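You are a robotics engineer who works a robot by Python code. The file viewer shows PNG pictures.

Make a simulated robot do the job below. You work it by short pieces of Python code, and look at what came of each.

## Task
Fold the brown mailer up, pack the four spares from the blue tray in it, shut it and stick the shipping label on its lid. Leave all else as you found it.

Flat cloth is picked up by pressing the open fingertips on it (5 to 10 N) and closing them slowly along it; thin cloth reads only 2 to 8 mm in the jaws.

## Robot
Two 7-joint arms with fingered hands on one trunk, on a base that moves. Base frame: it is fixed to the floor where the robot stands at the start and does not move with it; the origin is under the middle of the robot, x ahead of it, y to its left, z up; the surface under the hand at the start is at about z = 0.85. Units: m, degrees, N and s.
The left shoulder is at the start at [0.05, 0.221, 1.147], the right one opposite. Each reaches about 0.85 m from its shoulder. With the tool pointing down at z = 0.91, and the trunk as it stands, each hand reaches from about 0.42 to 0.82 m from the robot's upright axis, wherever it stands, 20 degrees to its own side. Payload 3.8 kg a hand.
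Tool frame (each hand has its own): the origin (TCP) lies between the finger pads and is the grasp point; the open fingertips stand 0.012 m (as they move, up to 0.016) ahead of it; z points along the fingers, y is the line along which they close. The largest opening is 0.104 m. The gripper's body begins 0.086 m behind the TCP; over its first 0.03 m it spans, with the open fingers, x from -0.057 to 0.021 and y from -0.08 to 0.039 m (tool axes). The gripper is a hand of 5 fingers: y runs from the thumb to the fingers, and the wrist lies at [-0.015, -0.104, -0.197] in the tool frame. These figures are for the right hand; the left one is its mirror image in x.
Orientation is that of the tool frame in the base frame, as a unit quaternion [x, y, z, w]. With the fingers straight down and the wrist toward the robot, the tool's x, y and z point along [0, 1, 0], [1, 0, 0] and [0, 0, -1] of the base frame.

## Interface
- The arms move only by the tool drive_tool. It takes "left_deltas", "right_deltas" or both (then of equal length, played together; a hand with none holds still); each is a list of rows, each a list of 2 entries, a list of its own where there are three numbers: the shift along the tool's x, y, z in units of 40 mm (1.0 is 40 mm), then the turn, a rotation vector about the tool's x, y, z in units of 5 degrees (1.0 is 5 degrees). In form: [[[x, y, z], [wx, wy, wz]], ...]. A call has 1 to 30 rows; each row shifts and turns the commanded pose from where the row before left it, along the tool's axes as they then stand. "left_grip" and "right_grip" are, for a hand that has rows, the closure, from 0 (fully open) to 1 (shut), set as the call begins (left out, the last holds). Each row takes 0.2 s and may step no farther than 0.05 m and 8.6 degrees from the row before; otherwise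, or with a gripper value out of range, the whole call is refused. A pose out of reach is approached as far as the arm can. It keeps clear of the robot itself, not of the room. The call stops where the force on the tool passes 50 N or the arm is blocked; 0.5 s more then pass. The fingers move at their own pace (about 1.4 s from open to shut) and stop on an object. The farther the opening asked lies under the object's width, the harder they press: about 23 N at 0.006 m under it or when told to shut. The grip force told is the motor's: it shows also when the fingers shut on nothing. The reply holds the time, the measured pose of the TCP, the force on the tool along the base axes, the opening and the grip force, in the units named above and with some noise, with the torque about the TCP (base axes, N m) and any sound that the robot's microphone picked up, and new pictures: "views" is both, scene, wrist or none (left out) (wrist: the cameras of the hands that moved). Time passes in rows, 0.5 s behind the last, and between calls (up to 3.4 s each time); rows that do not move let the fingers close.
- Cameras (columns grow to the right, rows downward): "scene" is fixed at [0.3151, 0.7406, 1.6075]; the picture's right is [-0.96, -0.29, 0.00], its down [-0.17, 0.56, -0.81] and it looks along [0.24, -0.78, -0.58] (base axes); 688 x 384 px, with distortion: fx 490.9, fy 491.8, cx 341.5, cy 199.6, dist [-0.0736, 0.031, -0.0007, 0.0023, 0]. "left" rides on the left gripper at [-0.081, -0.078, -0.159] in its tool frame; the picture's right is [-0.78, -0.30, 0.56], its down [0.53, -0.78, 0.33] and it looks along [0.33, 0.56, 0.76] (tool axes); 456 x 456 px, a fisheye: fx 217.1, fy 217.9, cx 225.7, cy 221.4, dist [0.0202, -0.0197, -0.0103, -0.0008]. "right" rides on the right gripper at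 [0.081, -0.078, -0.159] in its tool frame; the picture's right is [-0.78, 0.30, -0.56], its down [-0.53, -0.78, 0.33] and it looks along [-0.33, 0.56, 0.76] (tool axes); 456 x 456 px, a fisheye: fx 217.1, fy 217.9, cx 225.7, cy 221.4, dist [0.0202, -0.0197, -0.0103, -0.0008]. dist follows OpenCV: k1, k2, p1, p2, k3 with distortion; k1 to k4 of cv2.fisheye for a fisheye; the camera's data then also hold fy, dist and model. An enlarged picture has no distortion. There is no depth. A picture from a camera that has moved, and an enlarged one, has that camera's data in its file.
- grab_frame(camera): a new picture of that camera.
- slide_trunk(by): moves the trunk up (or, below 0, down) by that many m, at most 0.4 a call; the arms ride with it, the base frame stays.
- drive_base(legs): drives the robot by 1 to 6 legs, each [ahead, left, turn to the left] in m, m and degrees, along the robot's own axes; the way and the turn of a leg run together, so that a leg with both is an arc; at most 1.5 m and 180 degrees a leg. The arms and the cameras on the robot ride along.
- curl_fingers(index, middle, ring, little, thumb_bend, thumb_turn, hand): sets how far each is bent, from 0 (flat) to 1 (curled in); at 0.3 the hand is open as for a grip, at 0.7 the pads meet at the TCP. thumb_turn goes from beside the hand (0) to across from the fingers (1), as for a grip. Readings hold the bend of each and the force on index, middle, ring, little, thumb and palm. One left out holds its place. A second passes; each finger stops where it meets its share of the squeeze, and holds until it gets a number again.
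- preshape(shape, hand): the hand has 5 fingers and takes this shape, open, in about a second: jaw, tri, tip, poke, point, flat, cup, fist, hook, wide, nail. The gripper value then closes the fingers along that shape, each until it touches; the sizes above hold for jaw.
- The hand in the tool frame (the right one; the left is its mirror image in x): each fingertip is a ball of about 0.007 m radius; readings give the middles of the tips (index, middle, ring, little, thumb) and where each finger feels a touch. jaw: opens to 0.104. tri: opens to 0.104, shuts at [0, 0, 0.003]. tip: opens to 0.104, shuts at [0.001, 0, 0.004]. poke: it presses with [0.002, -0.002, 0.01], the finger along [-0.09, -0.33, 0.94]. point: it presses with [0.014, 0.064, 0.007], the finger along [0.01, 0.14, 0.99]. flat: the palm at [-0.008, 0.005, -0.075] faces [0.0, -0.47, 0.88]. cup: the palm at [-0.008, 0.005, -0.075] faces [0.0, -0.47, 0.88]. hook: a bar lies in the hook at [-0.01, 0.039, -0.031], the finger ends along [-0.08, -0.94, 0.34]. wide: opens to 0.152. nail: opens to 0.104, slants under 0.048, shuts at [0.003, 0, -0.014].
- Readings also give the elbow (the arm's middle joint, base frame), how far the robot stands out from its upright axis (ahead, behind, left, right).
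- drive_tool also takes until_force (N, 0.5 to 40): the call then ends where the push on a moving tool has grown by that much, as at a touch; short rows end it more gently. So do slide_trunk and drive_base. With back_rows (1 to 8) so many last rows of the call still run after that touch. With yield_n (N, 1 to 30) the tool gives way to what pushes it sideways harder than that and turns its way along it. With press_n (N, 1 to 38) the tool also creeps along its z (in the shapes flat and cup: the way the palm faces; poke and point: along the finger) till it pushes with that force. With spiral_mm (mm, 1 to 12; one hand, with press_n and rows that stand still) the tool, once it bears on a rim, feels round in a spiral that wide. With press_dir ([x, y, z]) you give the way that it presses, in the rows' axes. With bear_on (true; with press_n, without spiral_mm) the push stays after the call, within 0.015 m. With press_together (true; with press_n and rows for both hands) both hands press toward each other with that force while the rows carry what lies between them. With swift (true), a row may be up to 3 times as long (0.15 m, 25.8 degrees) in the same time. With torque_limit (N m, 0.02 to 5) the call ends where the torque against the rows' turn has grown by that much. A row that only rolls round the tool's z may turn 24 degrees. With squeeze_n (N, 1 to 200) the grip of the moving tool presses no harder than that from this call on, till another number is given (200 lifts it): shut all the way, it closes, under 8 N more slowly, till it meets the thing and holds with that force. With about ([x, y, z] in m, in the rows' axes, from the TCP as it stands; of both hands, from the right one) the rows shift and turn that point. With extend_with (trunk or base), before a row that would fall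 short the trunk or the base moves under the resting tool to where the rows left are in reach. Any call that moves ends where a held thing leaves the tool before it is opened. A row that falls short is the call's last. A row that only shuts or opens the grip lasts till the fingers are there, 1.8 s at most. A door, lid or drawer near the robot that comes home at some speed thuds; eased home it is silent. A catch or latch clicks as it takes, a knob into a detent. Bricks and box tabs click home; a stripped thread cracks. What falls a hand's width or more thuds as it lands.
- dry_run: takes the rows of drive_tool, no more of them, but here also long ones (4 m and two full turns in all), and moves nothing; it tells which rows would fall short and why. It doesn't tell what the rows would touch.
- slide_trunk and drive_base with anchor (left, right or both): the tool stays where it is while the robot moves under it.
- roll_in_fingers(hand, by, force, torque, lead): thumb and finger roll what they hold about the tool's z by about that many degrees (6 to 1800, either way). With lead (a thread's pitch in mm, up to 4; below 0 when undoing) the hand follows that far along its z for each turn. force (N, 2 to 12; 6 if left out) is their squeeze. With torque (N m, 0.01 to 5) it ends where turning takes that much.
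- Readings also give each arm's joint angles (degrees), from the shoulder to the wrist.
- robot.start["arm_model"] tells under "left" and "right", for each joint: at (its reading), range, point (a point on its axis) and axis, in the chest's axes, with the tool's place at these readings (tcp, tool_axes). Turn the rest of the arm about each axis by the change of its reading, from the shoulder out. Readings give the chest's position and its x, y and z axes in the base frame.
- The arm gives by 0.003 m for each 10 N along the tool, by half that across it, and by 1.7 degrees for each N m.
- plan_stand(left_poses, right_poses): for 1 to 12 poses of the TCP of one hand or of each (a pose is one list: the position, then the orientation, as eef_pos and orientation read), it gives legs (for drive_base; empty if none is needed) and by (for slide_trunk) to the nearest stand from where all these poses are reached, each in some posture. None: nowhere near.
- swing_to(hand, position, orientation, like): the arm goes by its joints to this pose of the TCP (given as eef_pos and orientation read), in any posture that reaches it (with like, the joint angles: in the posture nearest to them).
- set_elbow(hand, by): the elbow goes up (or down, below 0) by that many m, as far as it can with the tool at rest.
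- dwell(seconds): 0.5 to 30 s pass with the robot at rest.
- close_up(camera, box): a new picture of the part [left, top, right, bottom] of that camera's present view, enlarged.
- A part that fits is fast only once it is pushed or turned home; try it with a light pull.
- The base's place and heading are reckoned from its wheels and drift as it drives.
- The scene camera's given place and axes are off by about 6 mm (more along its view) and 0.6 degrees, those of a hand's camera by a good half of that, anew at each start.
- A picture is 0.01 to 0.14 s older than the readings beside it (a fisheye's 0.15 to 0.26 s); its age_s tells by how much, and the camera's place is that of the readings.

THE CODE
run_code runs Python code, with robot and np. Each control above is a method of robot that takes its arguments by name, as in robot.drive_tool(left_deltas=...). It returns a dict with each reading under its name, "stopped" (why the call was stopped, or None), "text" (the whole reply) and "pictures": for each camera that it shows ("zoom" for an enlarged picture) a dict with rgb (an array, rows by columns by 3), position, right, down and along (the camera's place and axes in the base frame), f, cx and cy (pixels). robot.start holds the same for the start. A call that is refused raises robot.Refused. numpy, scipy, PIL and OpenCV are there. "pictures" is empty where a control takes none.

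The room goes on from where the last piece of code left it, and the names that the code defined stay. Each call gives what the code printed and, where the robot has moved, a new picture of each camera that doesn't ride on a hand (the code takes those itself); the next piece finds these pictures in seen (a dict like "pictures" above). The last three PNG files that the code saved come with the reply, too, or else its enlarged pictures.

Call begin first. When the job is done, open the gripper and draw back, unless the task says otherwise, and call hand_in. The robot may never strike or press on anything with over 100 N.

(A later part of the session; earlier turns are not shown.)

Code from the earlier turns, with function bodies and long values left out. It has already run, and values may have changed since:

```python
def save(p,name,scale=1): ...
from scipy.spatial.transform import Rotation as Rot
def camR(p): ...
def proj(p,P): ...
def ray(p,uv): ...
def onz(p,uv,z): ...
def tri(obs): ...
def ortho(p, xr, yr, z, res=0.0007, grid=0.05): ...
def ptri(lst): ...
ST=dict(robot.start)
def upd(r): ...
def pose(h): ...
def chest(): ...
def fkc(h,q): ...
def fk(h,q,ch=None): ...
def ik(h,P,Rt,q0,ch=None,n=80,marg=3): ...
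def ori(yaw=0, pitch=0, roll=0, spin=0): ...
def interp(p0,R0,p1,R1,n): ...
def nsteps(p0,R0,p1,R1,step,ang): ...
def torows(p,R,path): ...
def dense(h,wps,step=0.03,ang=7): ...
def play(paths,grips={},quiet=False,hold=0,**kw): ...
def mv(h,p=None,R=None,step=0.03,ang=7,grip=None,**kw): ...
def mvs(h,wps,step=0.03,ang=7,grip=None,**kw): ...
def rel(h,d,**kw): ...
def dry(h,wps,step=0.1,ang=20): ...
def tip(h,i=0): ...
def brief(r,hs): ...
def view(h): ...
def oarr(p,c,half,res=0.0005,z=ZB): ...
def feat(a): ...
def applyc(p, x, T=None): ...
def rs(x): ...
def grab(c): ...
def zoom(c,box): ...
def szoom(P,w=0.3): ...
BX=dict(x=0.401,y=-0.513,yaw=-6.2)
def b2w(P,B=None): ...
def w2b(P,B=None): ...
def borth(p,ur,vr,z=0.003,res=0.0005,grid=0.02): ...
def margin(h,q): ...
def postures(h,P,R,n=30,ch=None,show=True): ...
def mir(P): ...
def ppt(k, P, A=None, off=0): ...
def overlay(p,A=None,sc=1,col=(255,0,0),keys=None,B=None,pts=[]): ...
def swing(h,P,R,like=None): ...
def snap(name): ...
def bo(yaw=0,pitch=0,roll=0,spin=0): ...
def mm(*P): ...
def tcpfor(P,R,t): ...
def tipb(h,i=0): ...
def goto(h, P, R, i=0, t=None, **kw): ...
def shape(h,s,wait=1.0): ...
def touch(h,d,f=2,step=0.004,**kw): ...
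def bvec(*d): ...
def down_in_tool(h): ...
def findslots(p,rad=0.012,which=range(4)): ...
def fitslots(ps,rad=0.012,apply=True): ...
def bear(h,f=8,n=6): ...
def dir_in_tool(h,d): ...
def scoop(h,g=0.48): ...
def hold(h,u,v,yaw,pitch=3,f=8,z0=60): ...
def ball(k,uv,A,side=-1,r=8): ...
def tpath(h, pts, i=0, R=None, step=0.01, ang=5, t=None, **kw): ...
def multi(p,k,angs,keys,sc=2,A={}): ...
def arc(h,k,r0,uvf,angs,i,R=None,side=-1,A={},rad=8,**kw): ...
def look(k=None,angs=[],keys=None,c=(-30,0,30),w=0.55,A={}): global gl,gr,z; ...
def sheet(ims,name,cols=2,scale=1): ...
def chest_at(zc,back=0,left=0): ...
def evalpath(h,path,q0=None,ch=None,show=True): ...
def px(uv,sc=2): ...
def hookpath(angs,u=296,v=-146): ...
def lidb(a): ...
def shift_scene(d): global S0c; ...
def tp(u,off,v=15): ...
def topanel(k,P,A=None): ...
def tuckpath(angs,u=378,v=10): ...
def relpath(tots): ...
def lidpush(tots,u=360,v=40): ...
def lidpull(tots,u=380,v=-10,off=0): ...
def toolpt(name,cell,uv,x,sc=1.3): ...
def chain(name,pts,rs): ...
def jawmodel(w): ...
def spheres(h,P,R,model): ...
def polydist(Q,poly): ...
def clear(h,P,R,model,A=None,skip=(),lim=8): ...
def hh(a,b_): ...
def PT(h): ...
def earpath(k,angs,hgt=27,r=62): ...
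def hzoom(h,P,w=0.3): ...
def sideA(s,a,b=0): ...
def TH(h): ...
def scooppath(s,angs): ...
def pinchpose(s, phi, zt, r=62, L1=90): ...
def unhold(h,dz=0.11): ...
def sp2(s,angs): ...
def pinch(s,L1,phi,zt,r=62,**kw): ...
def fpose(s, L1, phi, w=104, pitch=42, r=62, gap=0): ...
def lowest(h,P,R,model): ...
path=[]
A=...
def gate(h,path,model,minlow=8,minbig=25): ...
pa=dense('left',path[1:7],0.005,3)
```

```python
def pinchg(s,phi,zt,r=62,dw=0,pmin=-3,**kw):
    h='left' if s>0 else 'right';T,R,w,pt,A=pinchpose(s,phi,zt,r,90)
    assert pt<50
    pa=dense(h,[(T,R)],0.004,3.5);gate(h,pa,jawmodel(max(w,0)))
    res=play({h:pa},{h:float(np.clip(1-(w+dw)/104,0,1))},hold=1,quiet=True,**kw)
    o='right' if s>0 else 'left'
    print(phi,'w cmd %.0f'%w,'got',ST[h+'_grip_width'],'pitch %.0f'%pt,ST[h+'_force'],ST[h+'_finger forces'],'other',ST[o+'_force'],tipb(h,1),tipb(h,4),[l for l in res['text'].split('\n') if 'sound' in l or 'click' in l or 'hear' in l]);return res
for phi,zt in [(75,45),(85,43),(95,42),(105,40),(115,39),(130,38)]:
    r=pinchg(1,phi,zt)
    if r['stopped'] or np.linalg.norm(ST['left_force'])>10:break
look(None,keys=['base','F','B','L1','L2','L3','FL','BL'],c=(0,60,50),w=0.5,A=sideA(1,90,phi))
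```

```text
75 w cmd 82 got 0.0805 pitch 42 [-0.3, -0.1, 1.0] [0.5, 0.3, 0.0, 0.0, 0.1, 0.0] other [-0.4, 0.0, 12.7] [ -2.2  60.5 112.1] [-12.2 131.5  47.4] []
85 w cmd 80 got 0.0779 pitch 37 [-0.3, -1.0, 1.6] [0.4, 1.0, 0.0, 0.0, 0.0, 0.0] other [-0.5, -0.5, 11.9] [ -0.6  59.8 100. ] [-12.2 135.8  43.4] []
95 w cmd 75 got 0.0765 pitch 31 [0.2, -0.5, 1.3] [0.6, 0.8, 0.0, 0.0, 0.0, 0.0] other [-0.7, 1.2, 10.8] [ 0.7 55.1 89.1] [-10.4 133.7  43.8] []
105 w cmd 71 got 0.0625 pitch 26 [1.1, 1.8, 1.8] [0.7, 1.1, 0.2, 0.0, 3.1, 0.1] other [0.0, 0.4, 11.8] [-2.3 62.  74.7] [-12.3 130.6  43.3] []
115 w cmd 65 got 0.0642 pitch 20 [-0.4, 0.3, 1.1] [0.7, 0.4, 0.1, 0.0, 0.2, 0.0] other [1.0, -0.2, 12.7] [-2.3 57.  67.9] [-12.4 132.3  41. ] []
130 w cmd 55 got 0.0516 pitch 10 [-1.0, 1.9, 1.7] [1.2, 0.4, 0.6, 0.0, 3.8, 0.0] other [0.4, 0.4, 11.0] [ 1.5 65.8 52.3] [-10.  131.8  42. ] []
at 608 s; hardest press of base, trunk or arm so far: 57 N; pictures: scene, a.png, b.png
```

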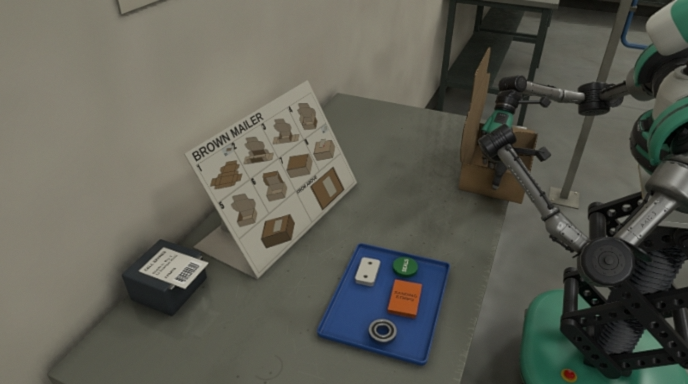

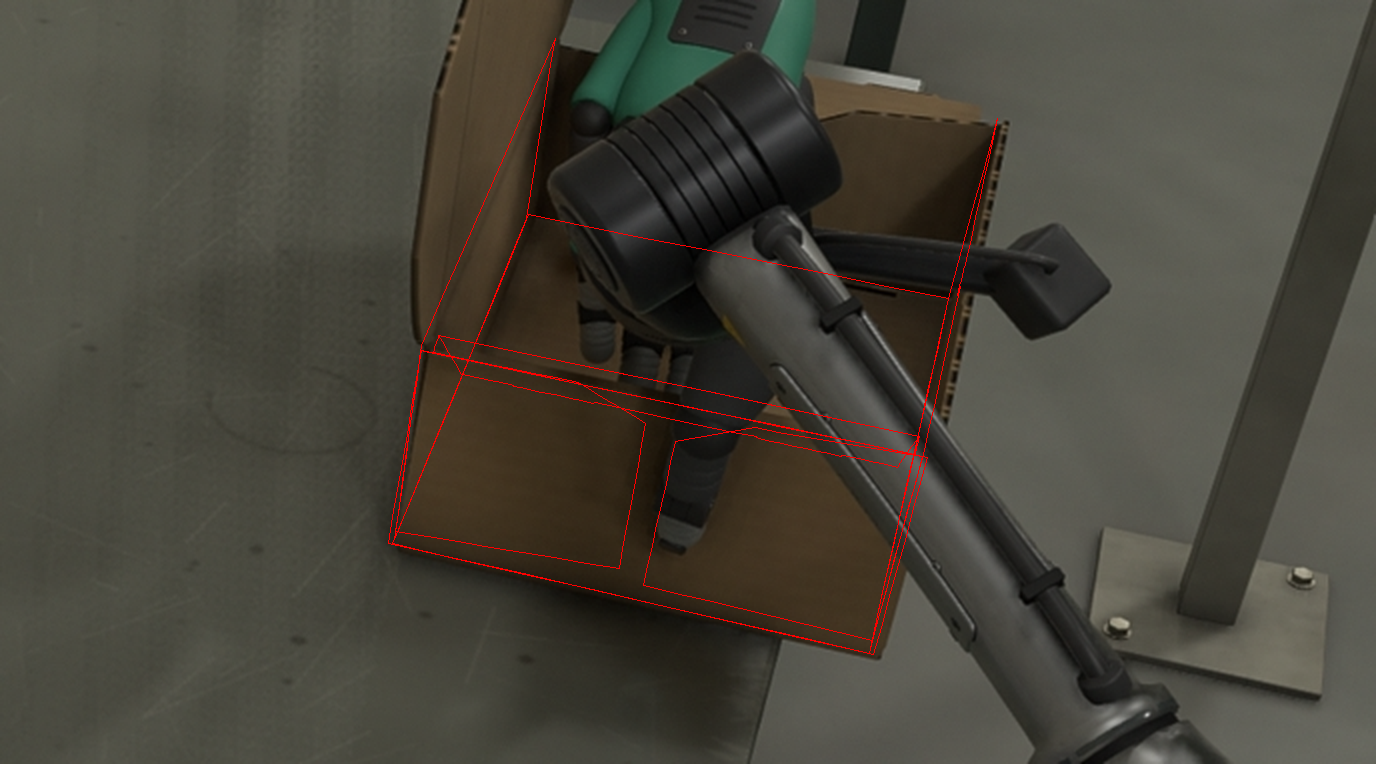

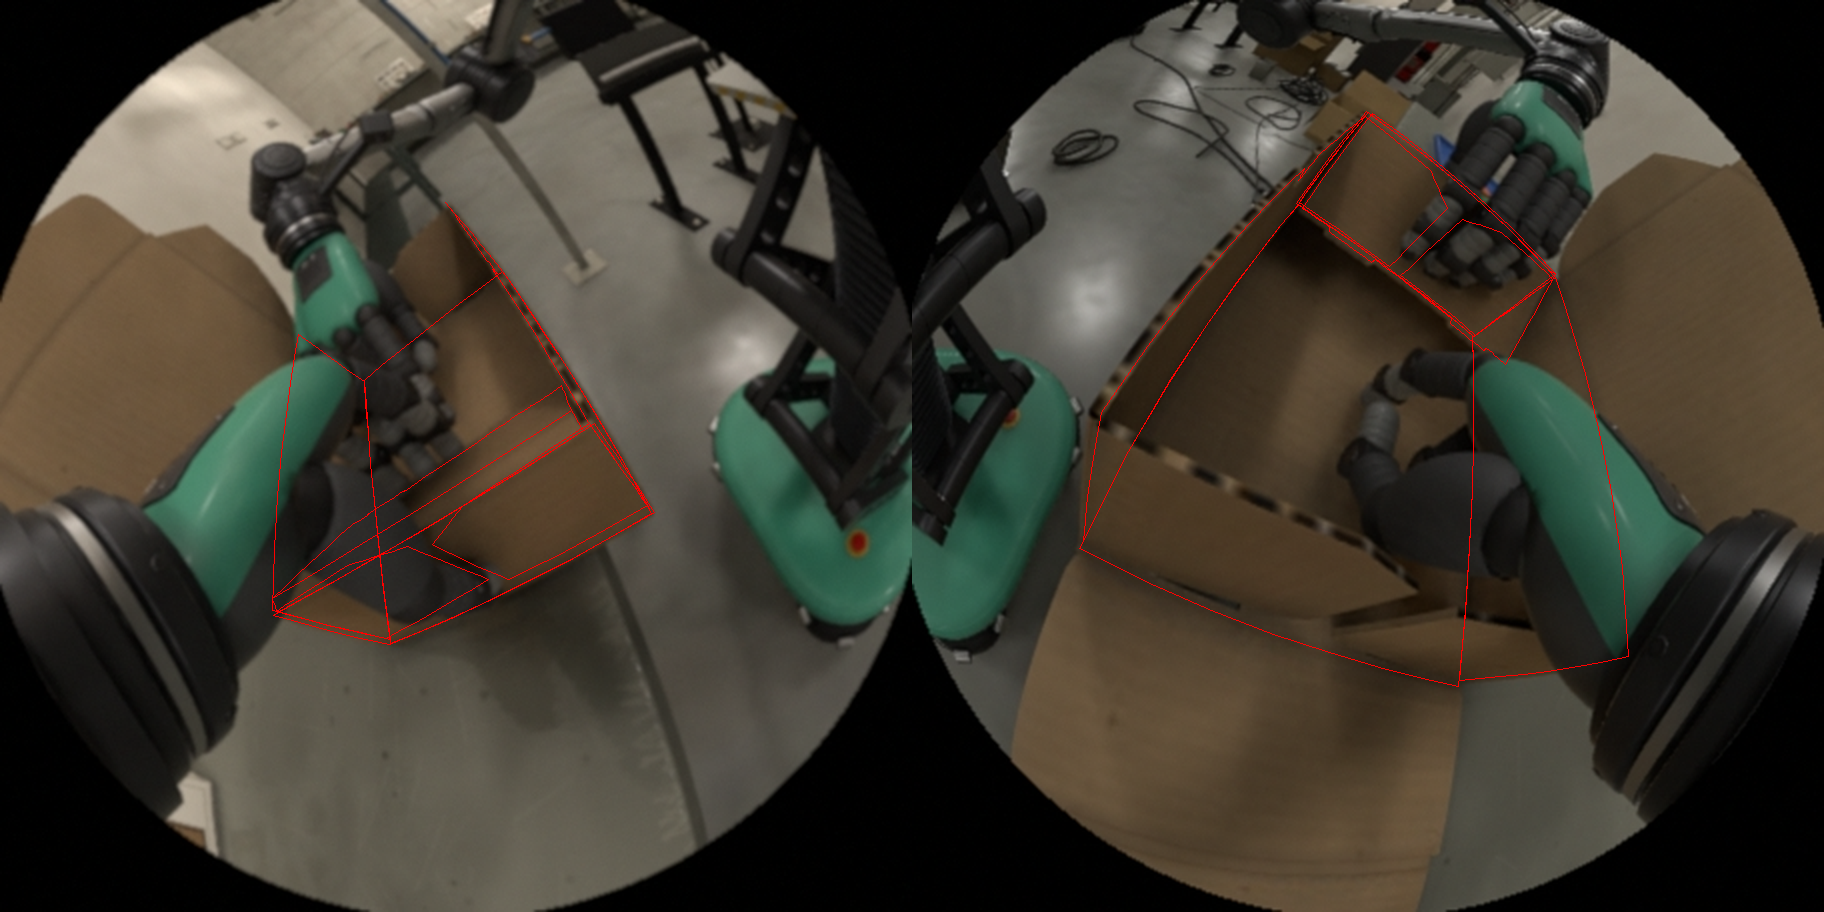

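```python
for phi,zt,rr in [(142,36,61),(153,33,59),(163,31,57),(172,29,56)]:
    r=pinchg(1,phi,zt,rr)
    if r['stopped'] or np.linalg.norm(ST['left_force'])>12:break
print(r['text'])
look(None,keys=['base','F','B','L1','L2','L3'],c=(0,60,50),w=0.5,A=sideA(1,90,phi))
```

```text
142 w cmd 46 got 0.0463 pitch 4 [1.5, 1.9, 1.9] [0.9, 0.1, 0.9, 0.1, 2.7, 0.0] other [0.1, -0.8, 12.7] [-1.3 70.  41. ] [-10.  131.1  37. ] []
153 w cmd 36 got 0.0341 pitch 1 [0.2, 0.3, 2.6] [1.4, 0.1, 0.0, 0.0, 1.7, 0.1] other [1.0, -0.1, 11.6] [-2.4 82.4 35.4] [-13.  130.2  34.8] []
163 w cmd 27 got 0.0291 pitch -2 [-1.8, 0.8, 4.9] [6.7, 2.5, 0.4, 0.0, 10.5, 0.0] other [0.4, -1.2, 11.7] [-1.1 91.8 29.4] [-11.6 130.7  33.7] []
172 w cmd 18 got 0.0267 pitch -4 [-2.4, -2.8, 6.9] [9.9, 3.9, 1.3, 0.0, 10.5, 0.1] other [0.0, -1.2, 10.8] [-0.6 93.7 29.2] [-10.8 131.   33.3] []
time_s: 613.1
left_eef_pos: [0.2367, -0.3798, 0.884]
left_orientation: [0.998, -0.055, 0.004, -0.031]
left_force: [-2.4, -2.8, 6.9]
left_wrist_torque: [-0.13, 0.01, -0.03]
left_grip_width: 0.0267
left_grip_force: 15.1
left_shape: jaw
left_bend: [0.59, 0.59, 0.6, 0.62, 0.61, 1.0]
left_finger forces: [9.9, 3.9, 1.3, 0.0, 10.5, 0.1]
left_fingertips: [[-0.0056, 0.0211, 0.0045], [0.0108, 0.0226, 0.0034], [0.0263, 0.0213, 0.0008], [0.0425, 0.0188, -0.0118], [0.0004, -0.0148, 0.0016]]
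left_touch: [[-0.0053, 0.0173, 0.0047], [0.011, 0.0172, 0.0051], [0.0264, 0.0153, 0.0019], -, [-0.0005, -0.0096, 0.0008]]
left_joint angles: [43.6, 40.5, -31.0, 113.1, 80.8, -92.0, -42.0]
left_elbow: [0.0425, -0.0807, 0.9574]
right_eef_pos: [0.2394, -0.5687, 0.8499]
right_orientation: [0.095, 0.994, 0.059, 0.005]
right_force: [0.0, -1.2, 10.8]
right_still pressing with: 12
right_wrist_torque: [0.77, 0.02, -0.03]
right_grip_width: 0.0
right_grip_force: 0.1
right_shape: point
right_bend: [0.29, 1.0, 1.0, 1.0, 0.98, 0.87]
right_finger forces: [11.6, 0.1, 0.0, 0.1, 0.0, 0.0]
right_fingertips: [[0.0148, 0.0627, 0.0006], [-0.0105, -0.0069, -0.0576], [-0.0253, -0.0102, -0.0624], [-0.0371, -0.0107, -0.067], [0.0177, 0.0303, -0.0276]]
right_touch: [[0.0146, 0.064, 0.0041], -, -, -, -]
right_joint angles: [41.9, 39.6, -37.2, 108.8, 81.1, -74.6, -40.7]
right_elbow: [-0.0331, -0.8689, 0.95]
left joints allow a turn about the tool's z of: [150.0, -110.0]
trunk travel left (down, up): [-0.213, 0.243]
robot x, y, heading: [-0.1971, -0.4619, -5.1]
stands out: [0.511, 0.348, 0.478, 0.473]
chest position: [-0.1863, -0.4618, 1.1394]
chest axes: [[0.984, -0.0896, -0.1542], [0.0908, 0.9959, 0.0007], [0.1535, -0.0147, 0.988]]
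hardest press of base, trunk or arm so far: 57 N
stops so far: 2
at 613 s; hardest press of base, trunk or arm so far: 57 N; pictures: scene, a.png, b.png
```

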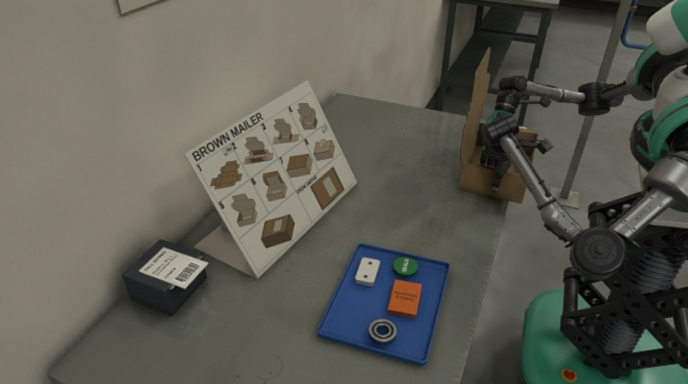

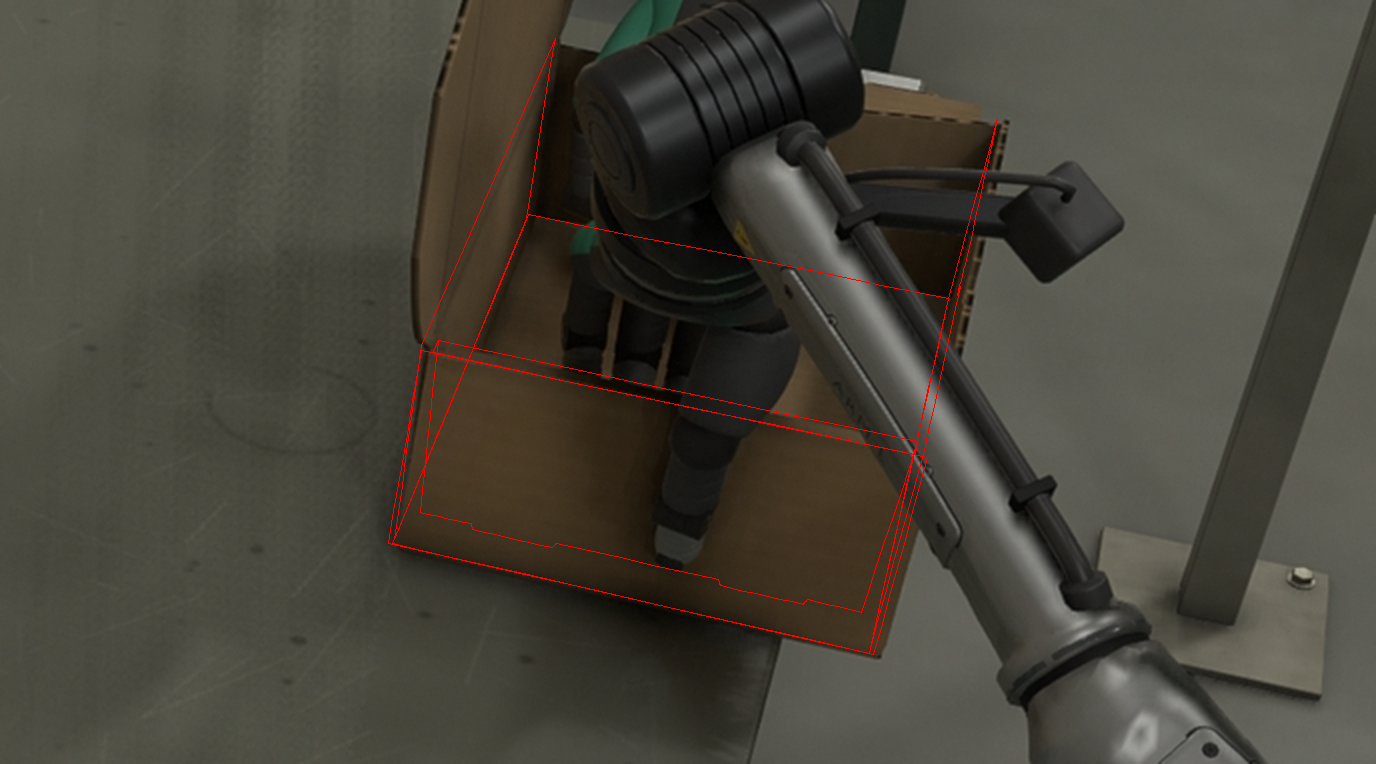

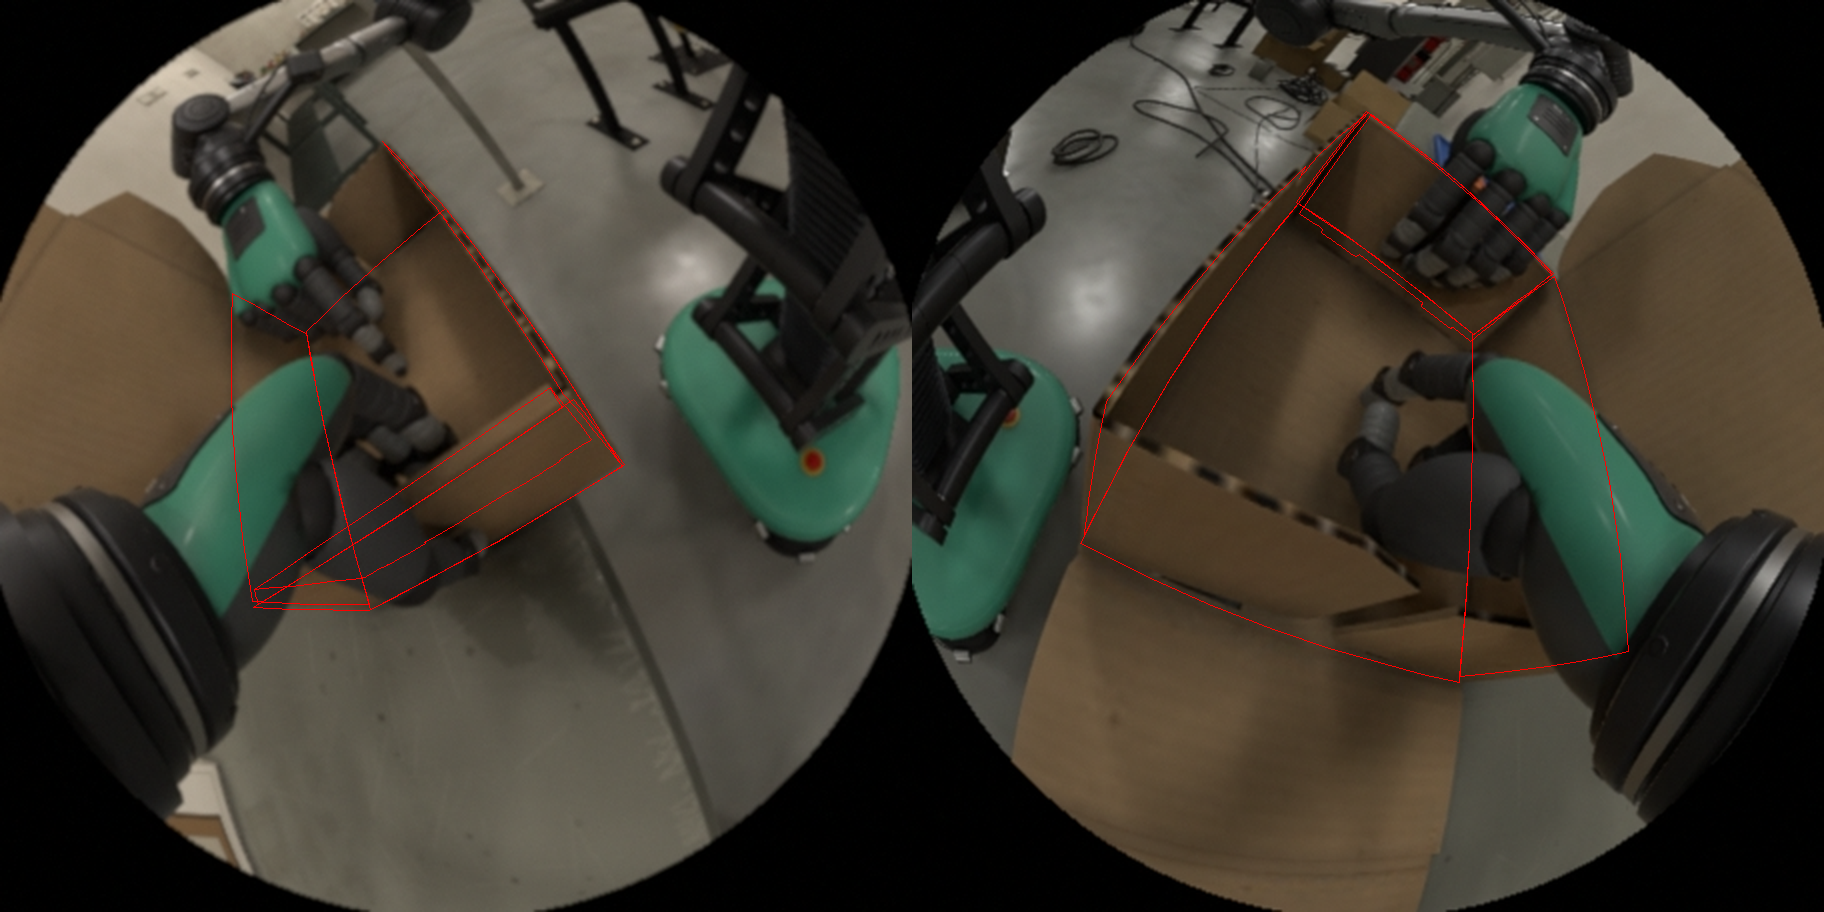

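```python
z1=hzoom('right',mm(0,105,20),0.22)
multi(z1,'L3',[],['L3'],sc=1).save('a.png')
im=overlay(z1,sideA(1,90,165),sc=1,keys=['L3','base']);sheet([z1,im],'a.png',scale=2);print(z1['rgb'].shape)
```

```text
(456, 456, 3)
at 613 s; hardest press of base, trunk or arm so far: 57 N; pictures: a.png
```

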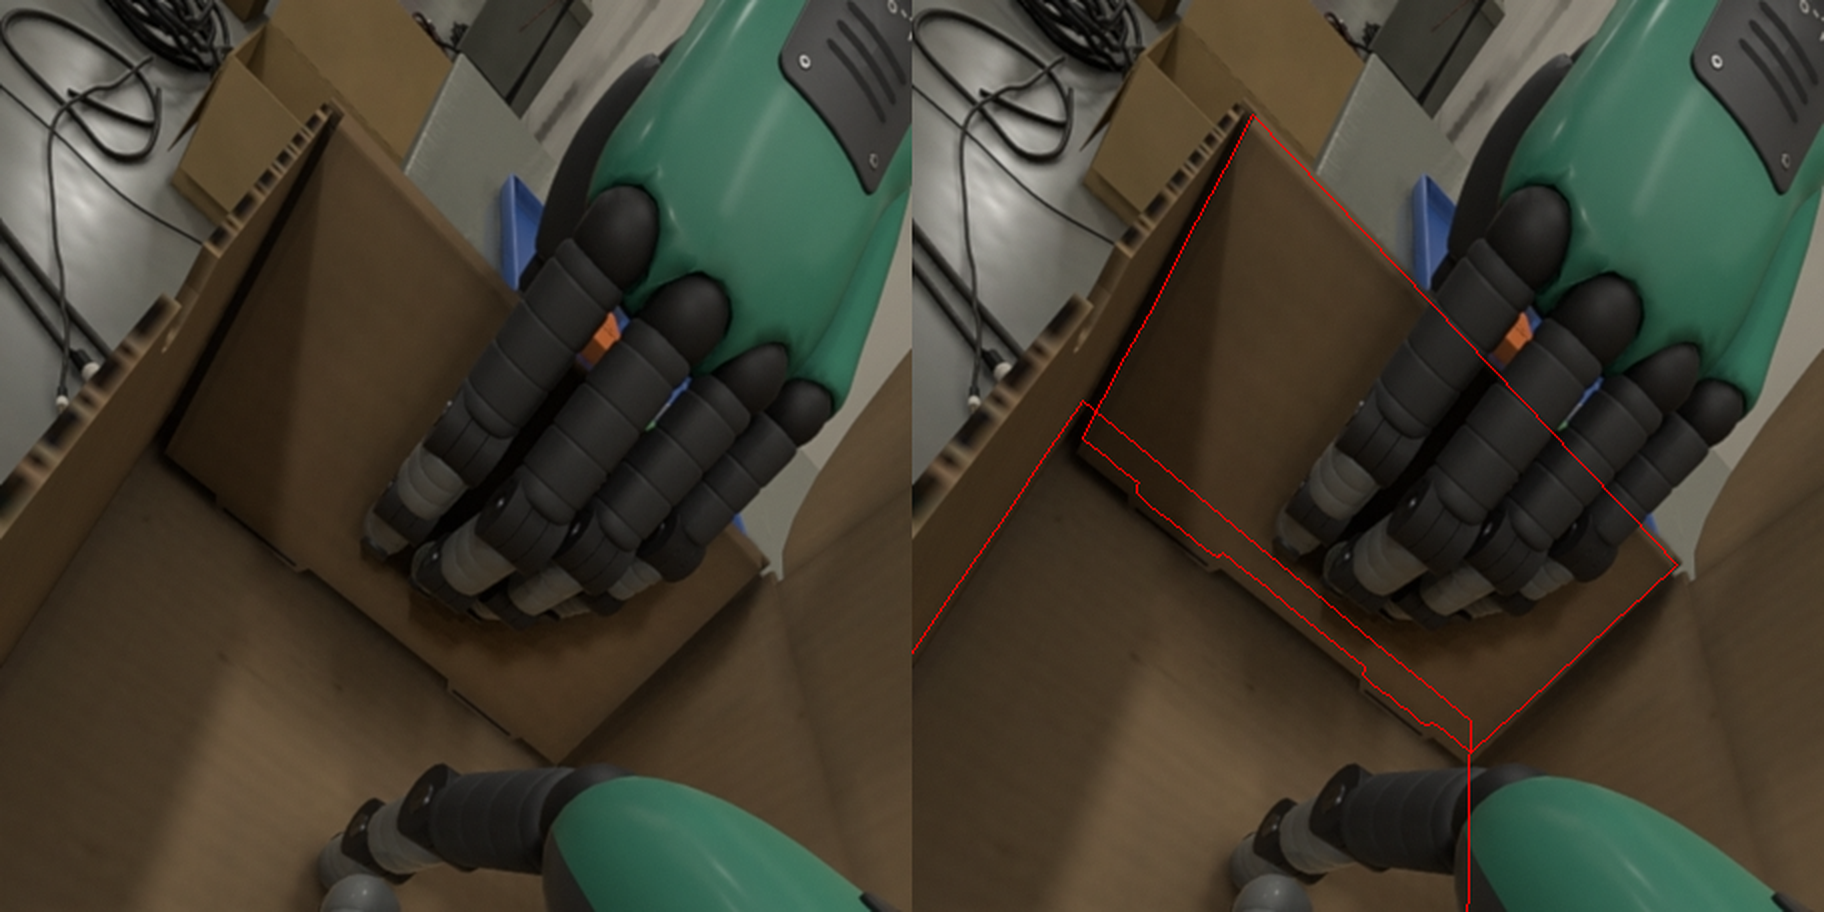

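```python
def snd(r): return [l for l in r['text'].split('\n') if any(w in l for w in('sound','click','hear','thud','crack'))]
p,R=pose('left')
r=play({'left':interp(p,R,p+[0,0,0.003]+bvec(0,0.002,0),R,3)},{'left':1.0},hold=5,squeeze_n=200)
print(snd(r),ST['left_grip_force'],tipb('left',1),tipb('left',4),ST['right_force'])
z1=hzoom('right',mm(0,105,20),0.22)
im=overlay(z1,sideA(1,90,180),sc=1,keys=['L3','base']);sheet([z1,im],'a.png',scale=2)
```

```text
t=615 | L p=[0.2362, -0.3801, 0.8852] F=[-2.3, -2.8, 2.0] w=0.0223 ff=[12.3, 5.9, 1.4, 0.0, 17.1, 0.0] touch=[(0, [-0.0052, 0.0159, 0.005]), (1, [0.011, 0.0157, 0.0064]), (2, [0.0276, 0.0138, 0.0013]), (4, [0.0011, -0.0101, 0.0015])] || hardest press of base, trunk or arm so far: 57 N / stops so far: 2
[] 23.0 [-1.6 96.7 29.6] [-10.6 130.2  33.7] [0.7, -0.5, 10.4]
at 615 s; hardest press of base, trunk or arm so far: 57 N; pictures: scene, a.png
```

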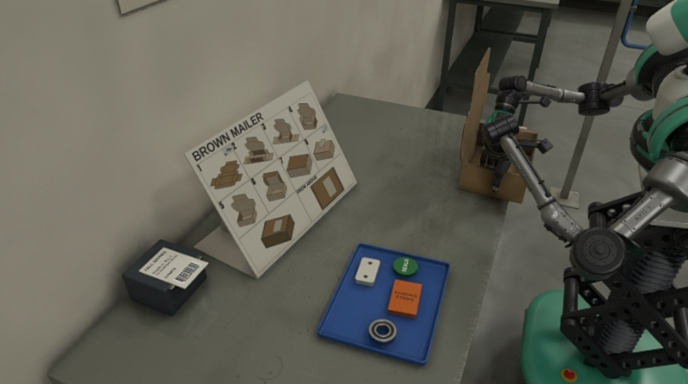

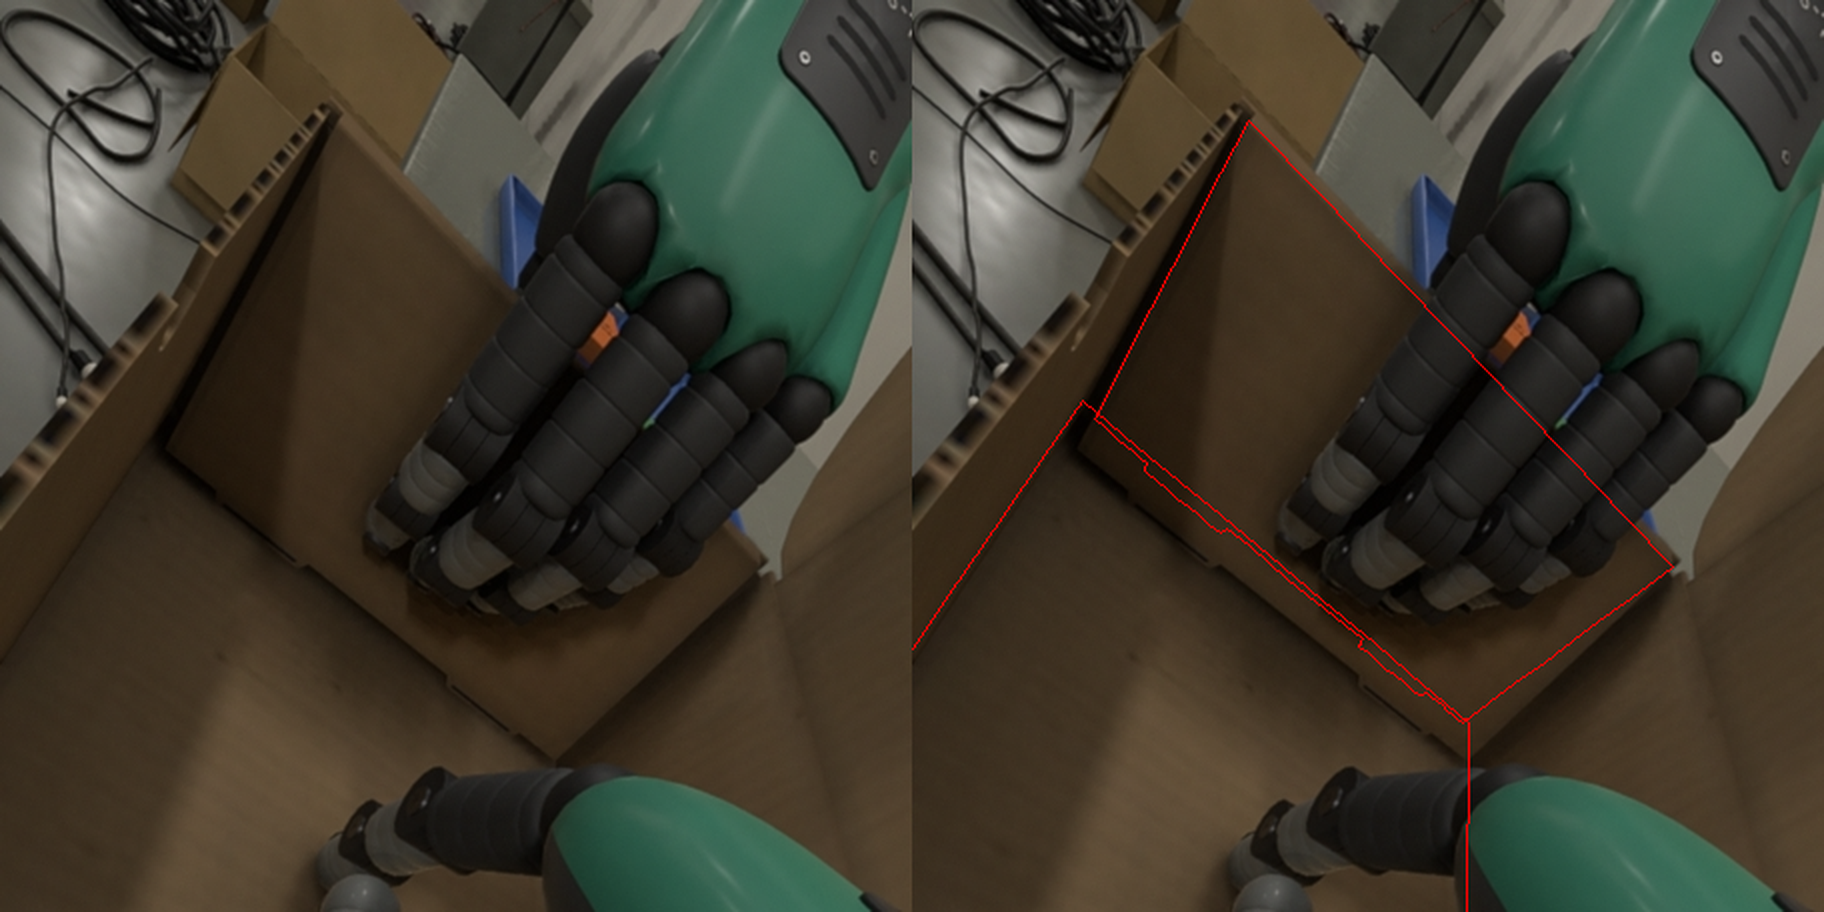

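```python
z1=hzoom('right',mm(-45,98,5),0.075);z2=hzoom('right',mm(45,98,5),0.075)
def br(p,g=2.0): return np.clip(p['rgb'].astype(float)*g,0,255).astype(np.uint8)
sheet([br(z1,2.6),br(z2,2.2)],'a.png',scale=2)
z3=hzoom('left',mm(-80,118,70),0.08);z4=szoom(mm(75,120,70),0.1)
sheet([br(z3,1.5),br(z4,1.5)],'b.png',scale=1.5)
```

```text
at 615 s; hardest press of base, trunk or arm so far: 57 N; pictures: a.png, b.png
```

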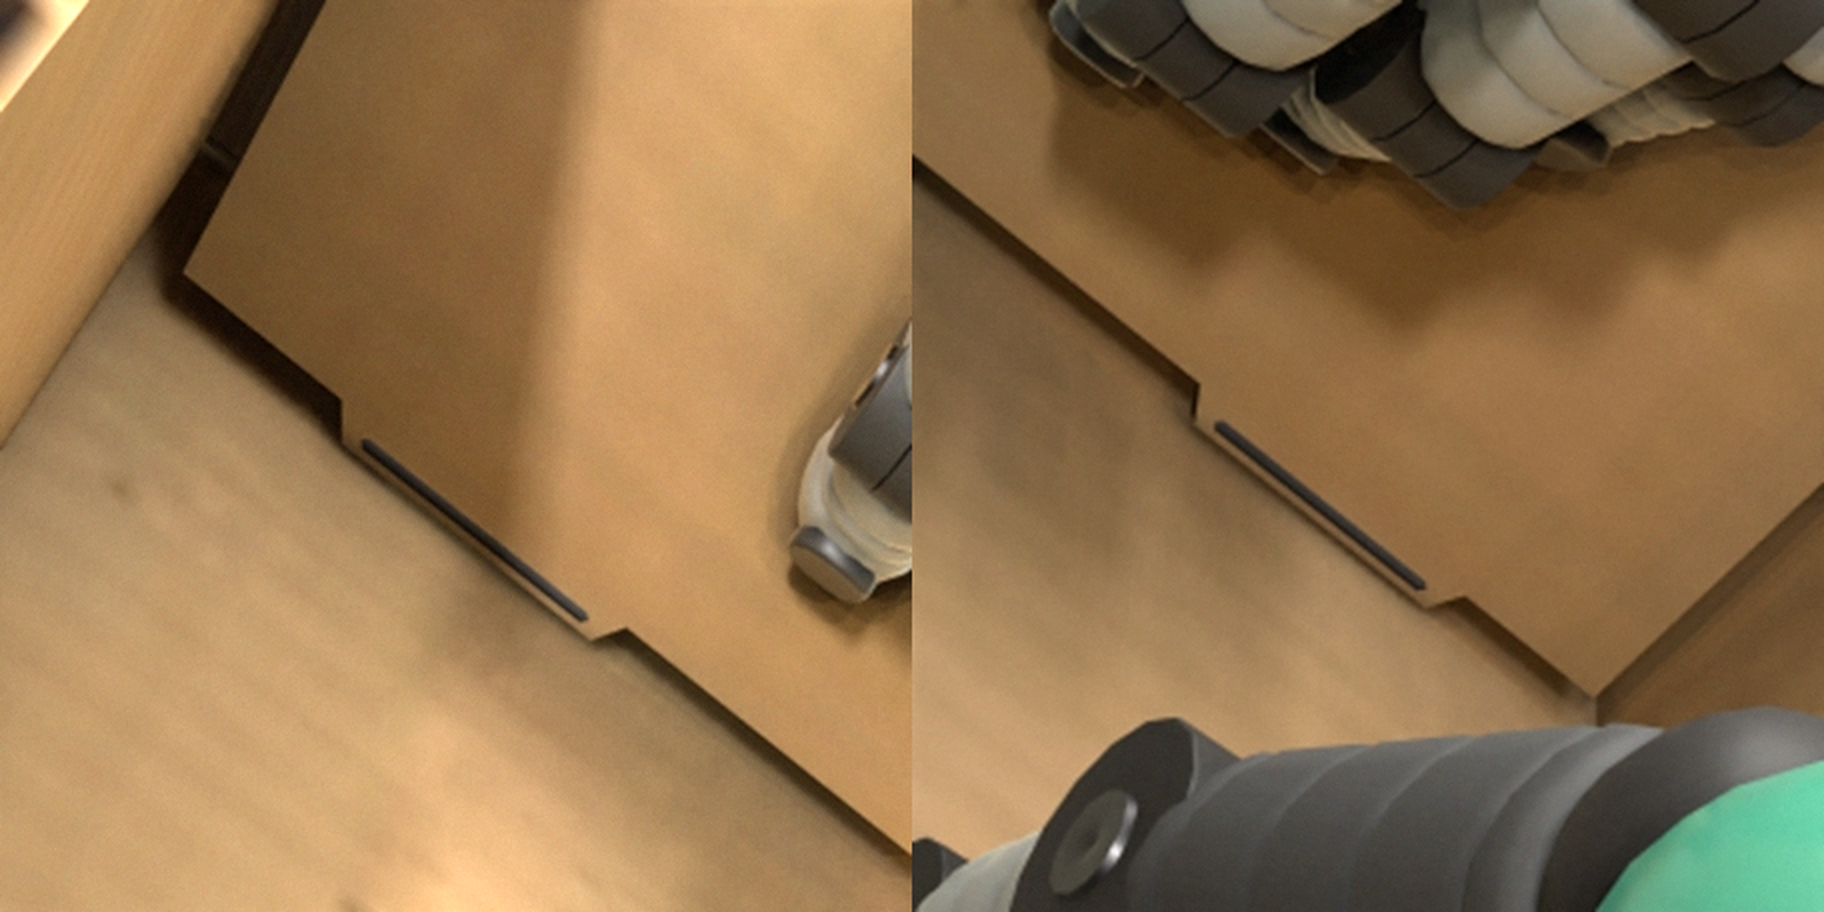

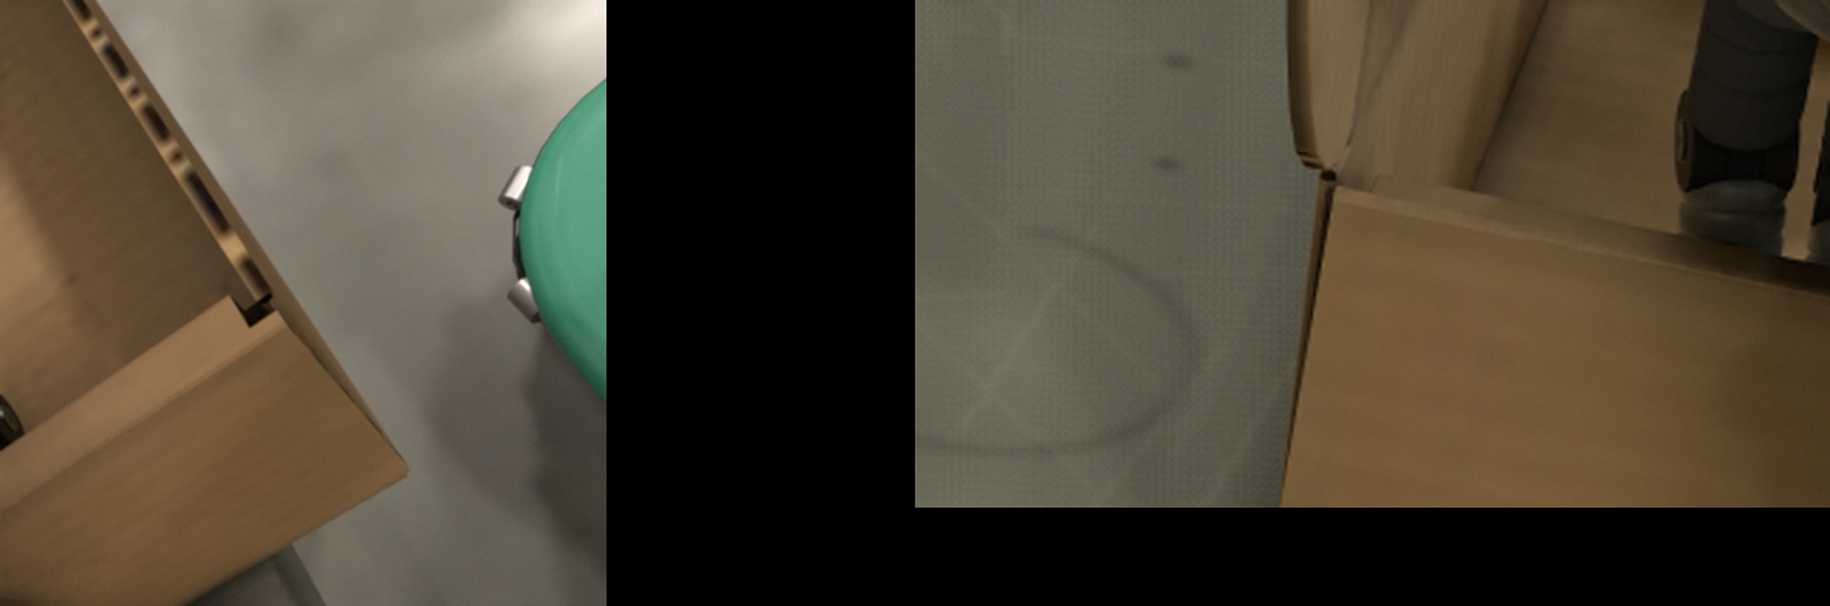

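```python
def pitch_of(h,s):
    zt=Rot.from_euler('z',-BX['yaw'],degrees=True).apply(pose(h)[1].apply([0,0,1]));return np.degrees(np.arctan2(-s*zt[1],-zt[2]))
def shear(h,s,dp,d=(0,0,0)):
    p,R=pose(h);th=tip(h,4);ax=bvec(1,0,0);ax=ax/np.linalg.norm(ax)
    Q=Rot.from_rotvec(-s*np.radians(dp)*ax);p1=th+Q.apply(p-th)+bvec(*d);R1=Q*R
    r=play({h:interp(p,R,p1,R1,4)},hold=3,quiet=True);o='right' if h=='left' else 'left'
    print('pitch %.1f'%pitch_of(h,s),'w',ST[h+'_grip_width'],ST[h+'_force'],ST[h+'_wrist_torque'],ST[h+'_finger forces'],tipb(h,0),tipb(h,4),ST[o+'_force'],snd(r));return r
print(pitch_of('left',1))
for i in range(3):
    r=shear('left',1,4)
z1=hzoom('right',mm(0,105,20),0.22)
im=overlay(z1,sideA(1,90,180),sc=1,keys=['L3','base']);sheet([br(z1,1.8),im],'a.png',scale=2)
```

```text
-3.794251288904613
pitch 0.1 w 0.0186 [-0.7, 3.0, 0.8] [0.07, 0.01, 0.04] [9.0, 4.4, 0.4, 0.0, 17.3, 0.0] [-18.9 101.8  30.8] [-10.9 129.9  32.2] [1.5, -2.2, 12.2] []
pitch 3.8 w 0.0175 [-1.3, 5.1, -1.2] [0.1, -0.02, 0.0] [7.9, 3.7, 0.1, 0.0, 17.1, 0.1] [-18.3 104.9  33.9] [-11.8 130.5  32.7] [-0.1, -2.4, 11.7] []
pitch 7.9 w 0.0156 [-0.7, 5.4, 0.0] [0.1, 0.03, -0.04] [7.3, 3.4, 0.0, 1.3, 17.2, 0.1] [-16.8 107.1  33.8] [ -9.9 128.3  32.6] [0.6, -2.8, 13.1] []
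at 619 s; hardest press of base, trunk or arm so far: 57 N; pictures: scene, a.png
```

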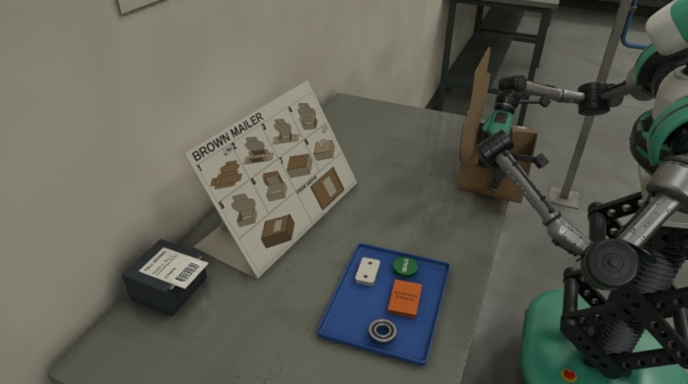

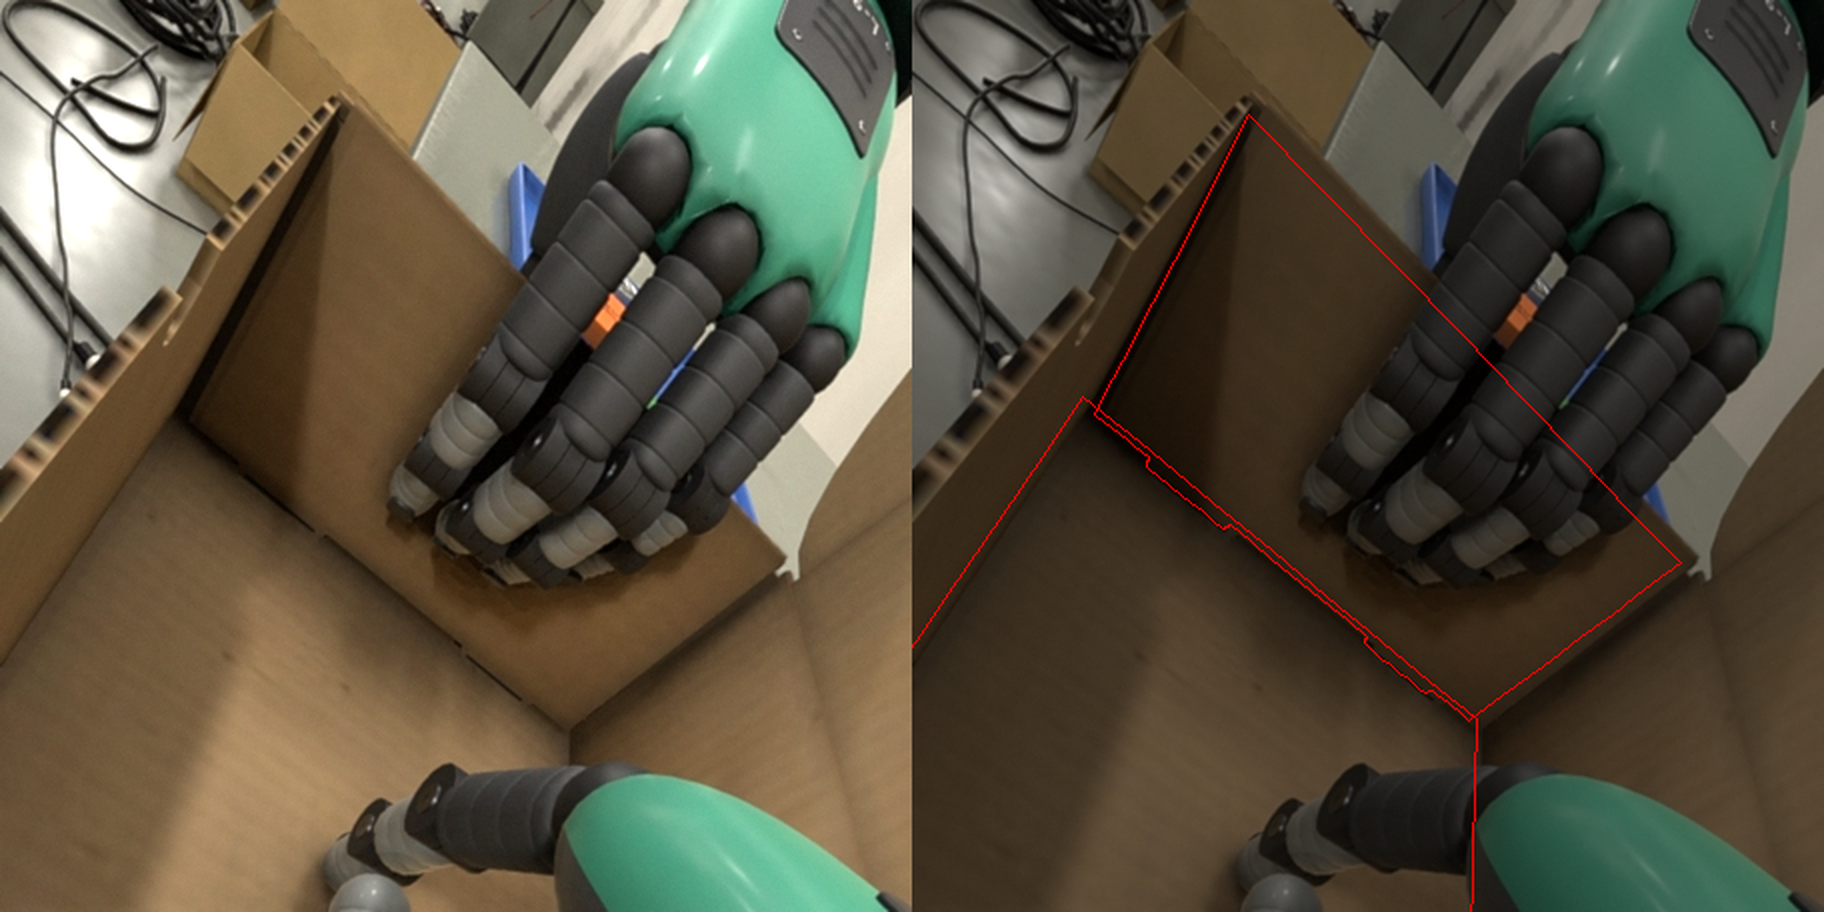

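```python
r=shear('left',1,0,(0,0.003,0))
r=shear('left',1,2,(0,0.002,0))
z1=hzoom('right',mm(-45,112,5),0.075);z2=hzoom('right',mm(45,112,5),0.075)
sheet([br(z1,2.6),br(z2,2.2)],'a.png',scale=2)
```

```text
pitch 7.9 w 0.0133 [-0.9, 6.9, -0.5] [0.07, 0.0, -0.01] [6.4, 3.6, 0.0, 0.9, 17.7, 0.0] [-17.1 108.5  35.3] [ -9.  130.2  33.1] [-0.8, -3.7, 12.2] []
pitch 9.4 w 0.0103 [0.6, 6.3, -1.1] [0.15, 0.01, -0.09] [6.6, 3.5, 0.0, 2.5, 18.9, 0.0] [-17.1 108.7  33.5] [ -9.5 126.7  32.2] [0.3, -3.4, 13.2] []
at 622 s; hardest press of base, trunk or arm so far: 57 N; pictures: scene, a.png
```

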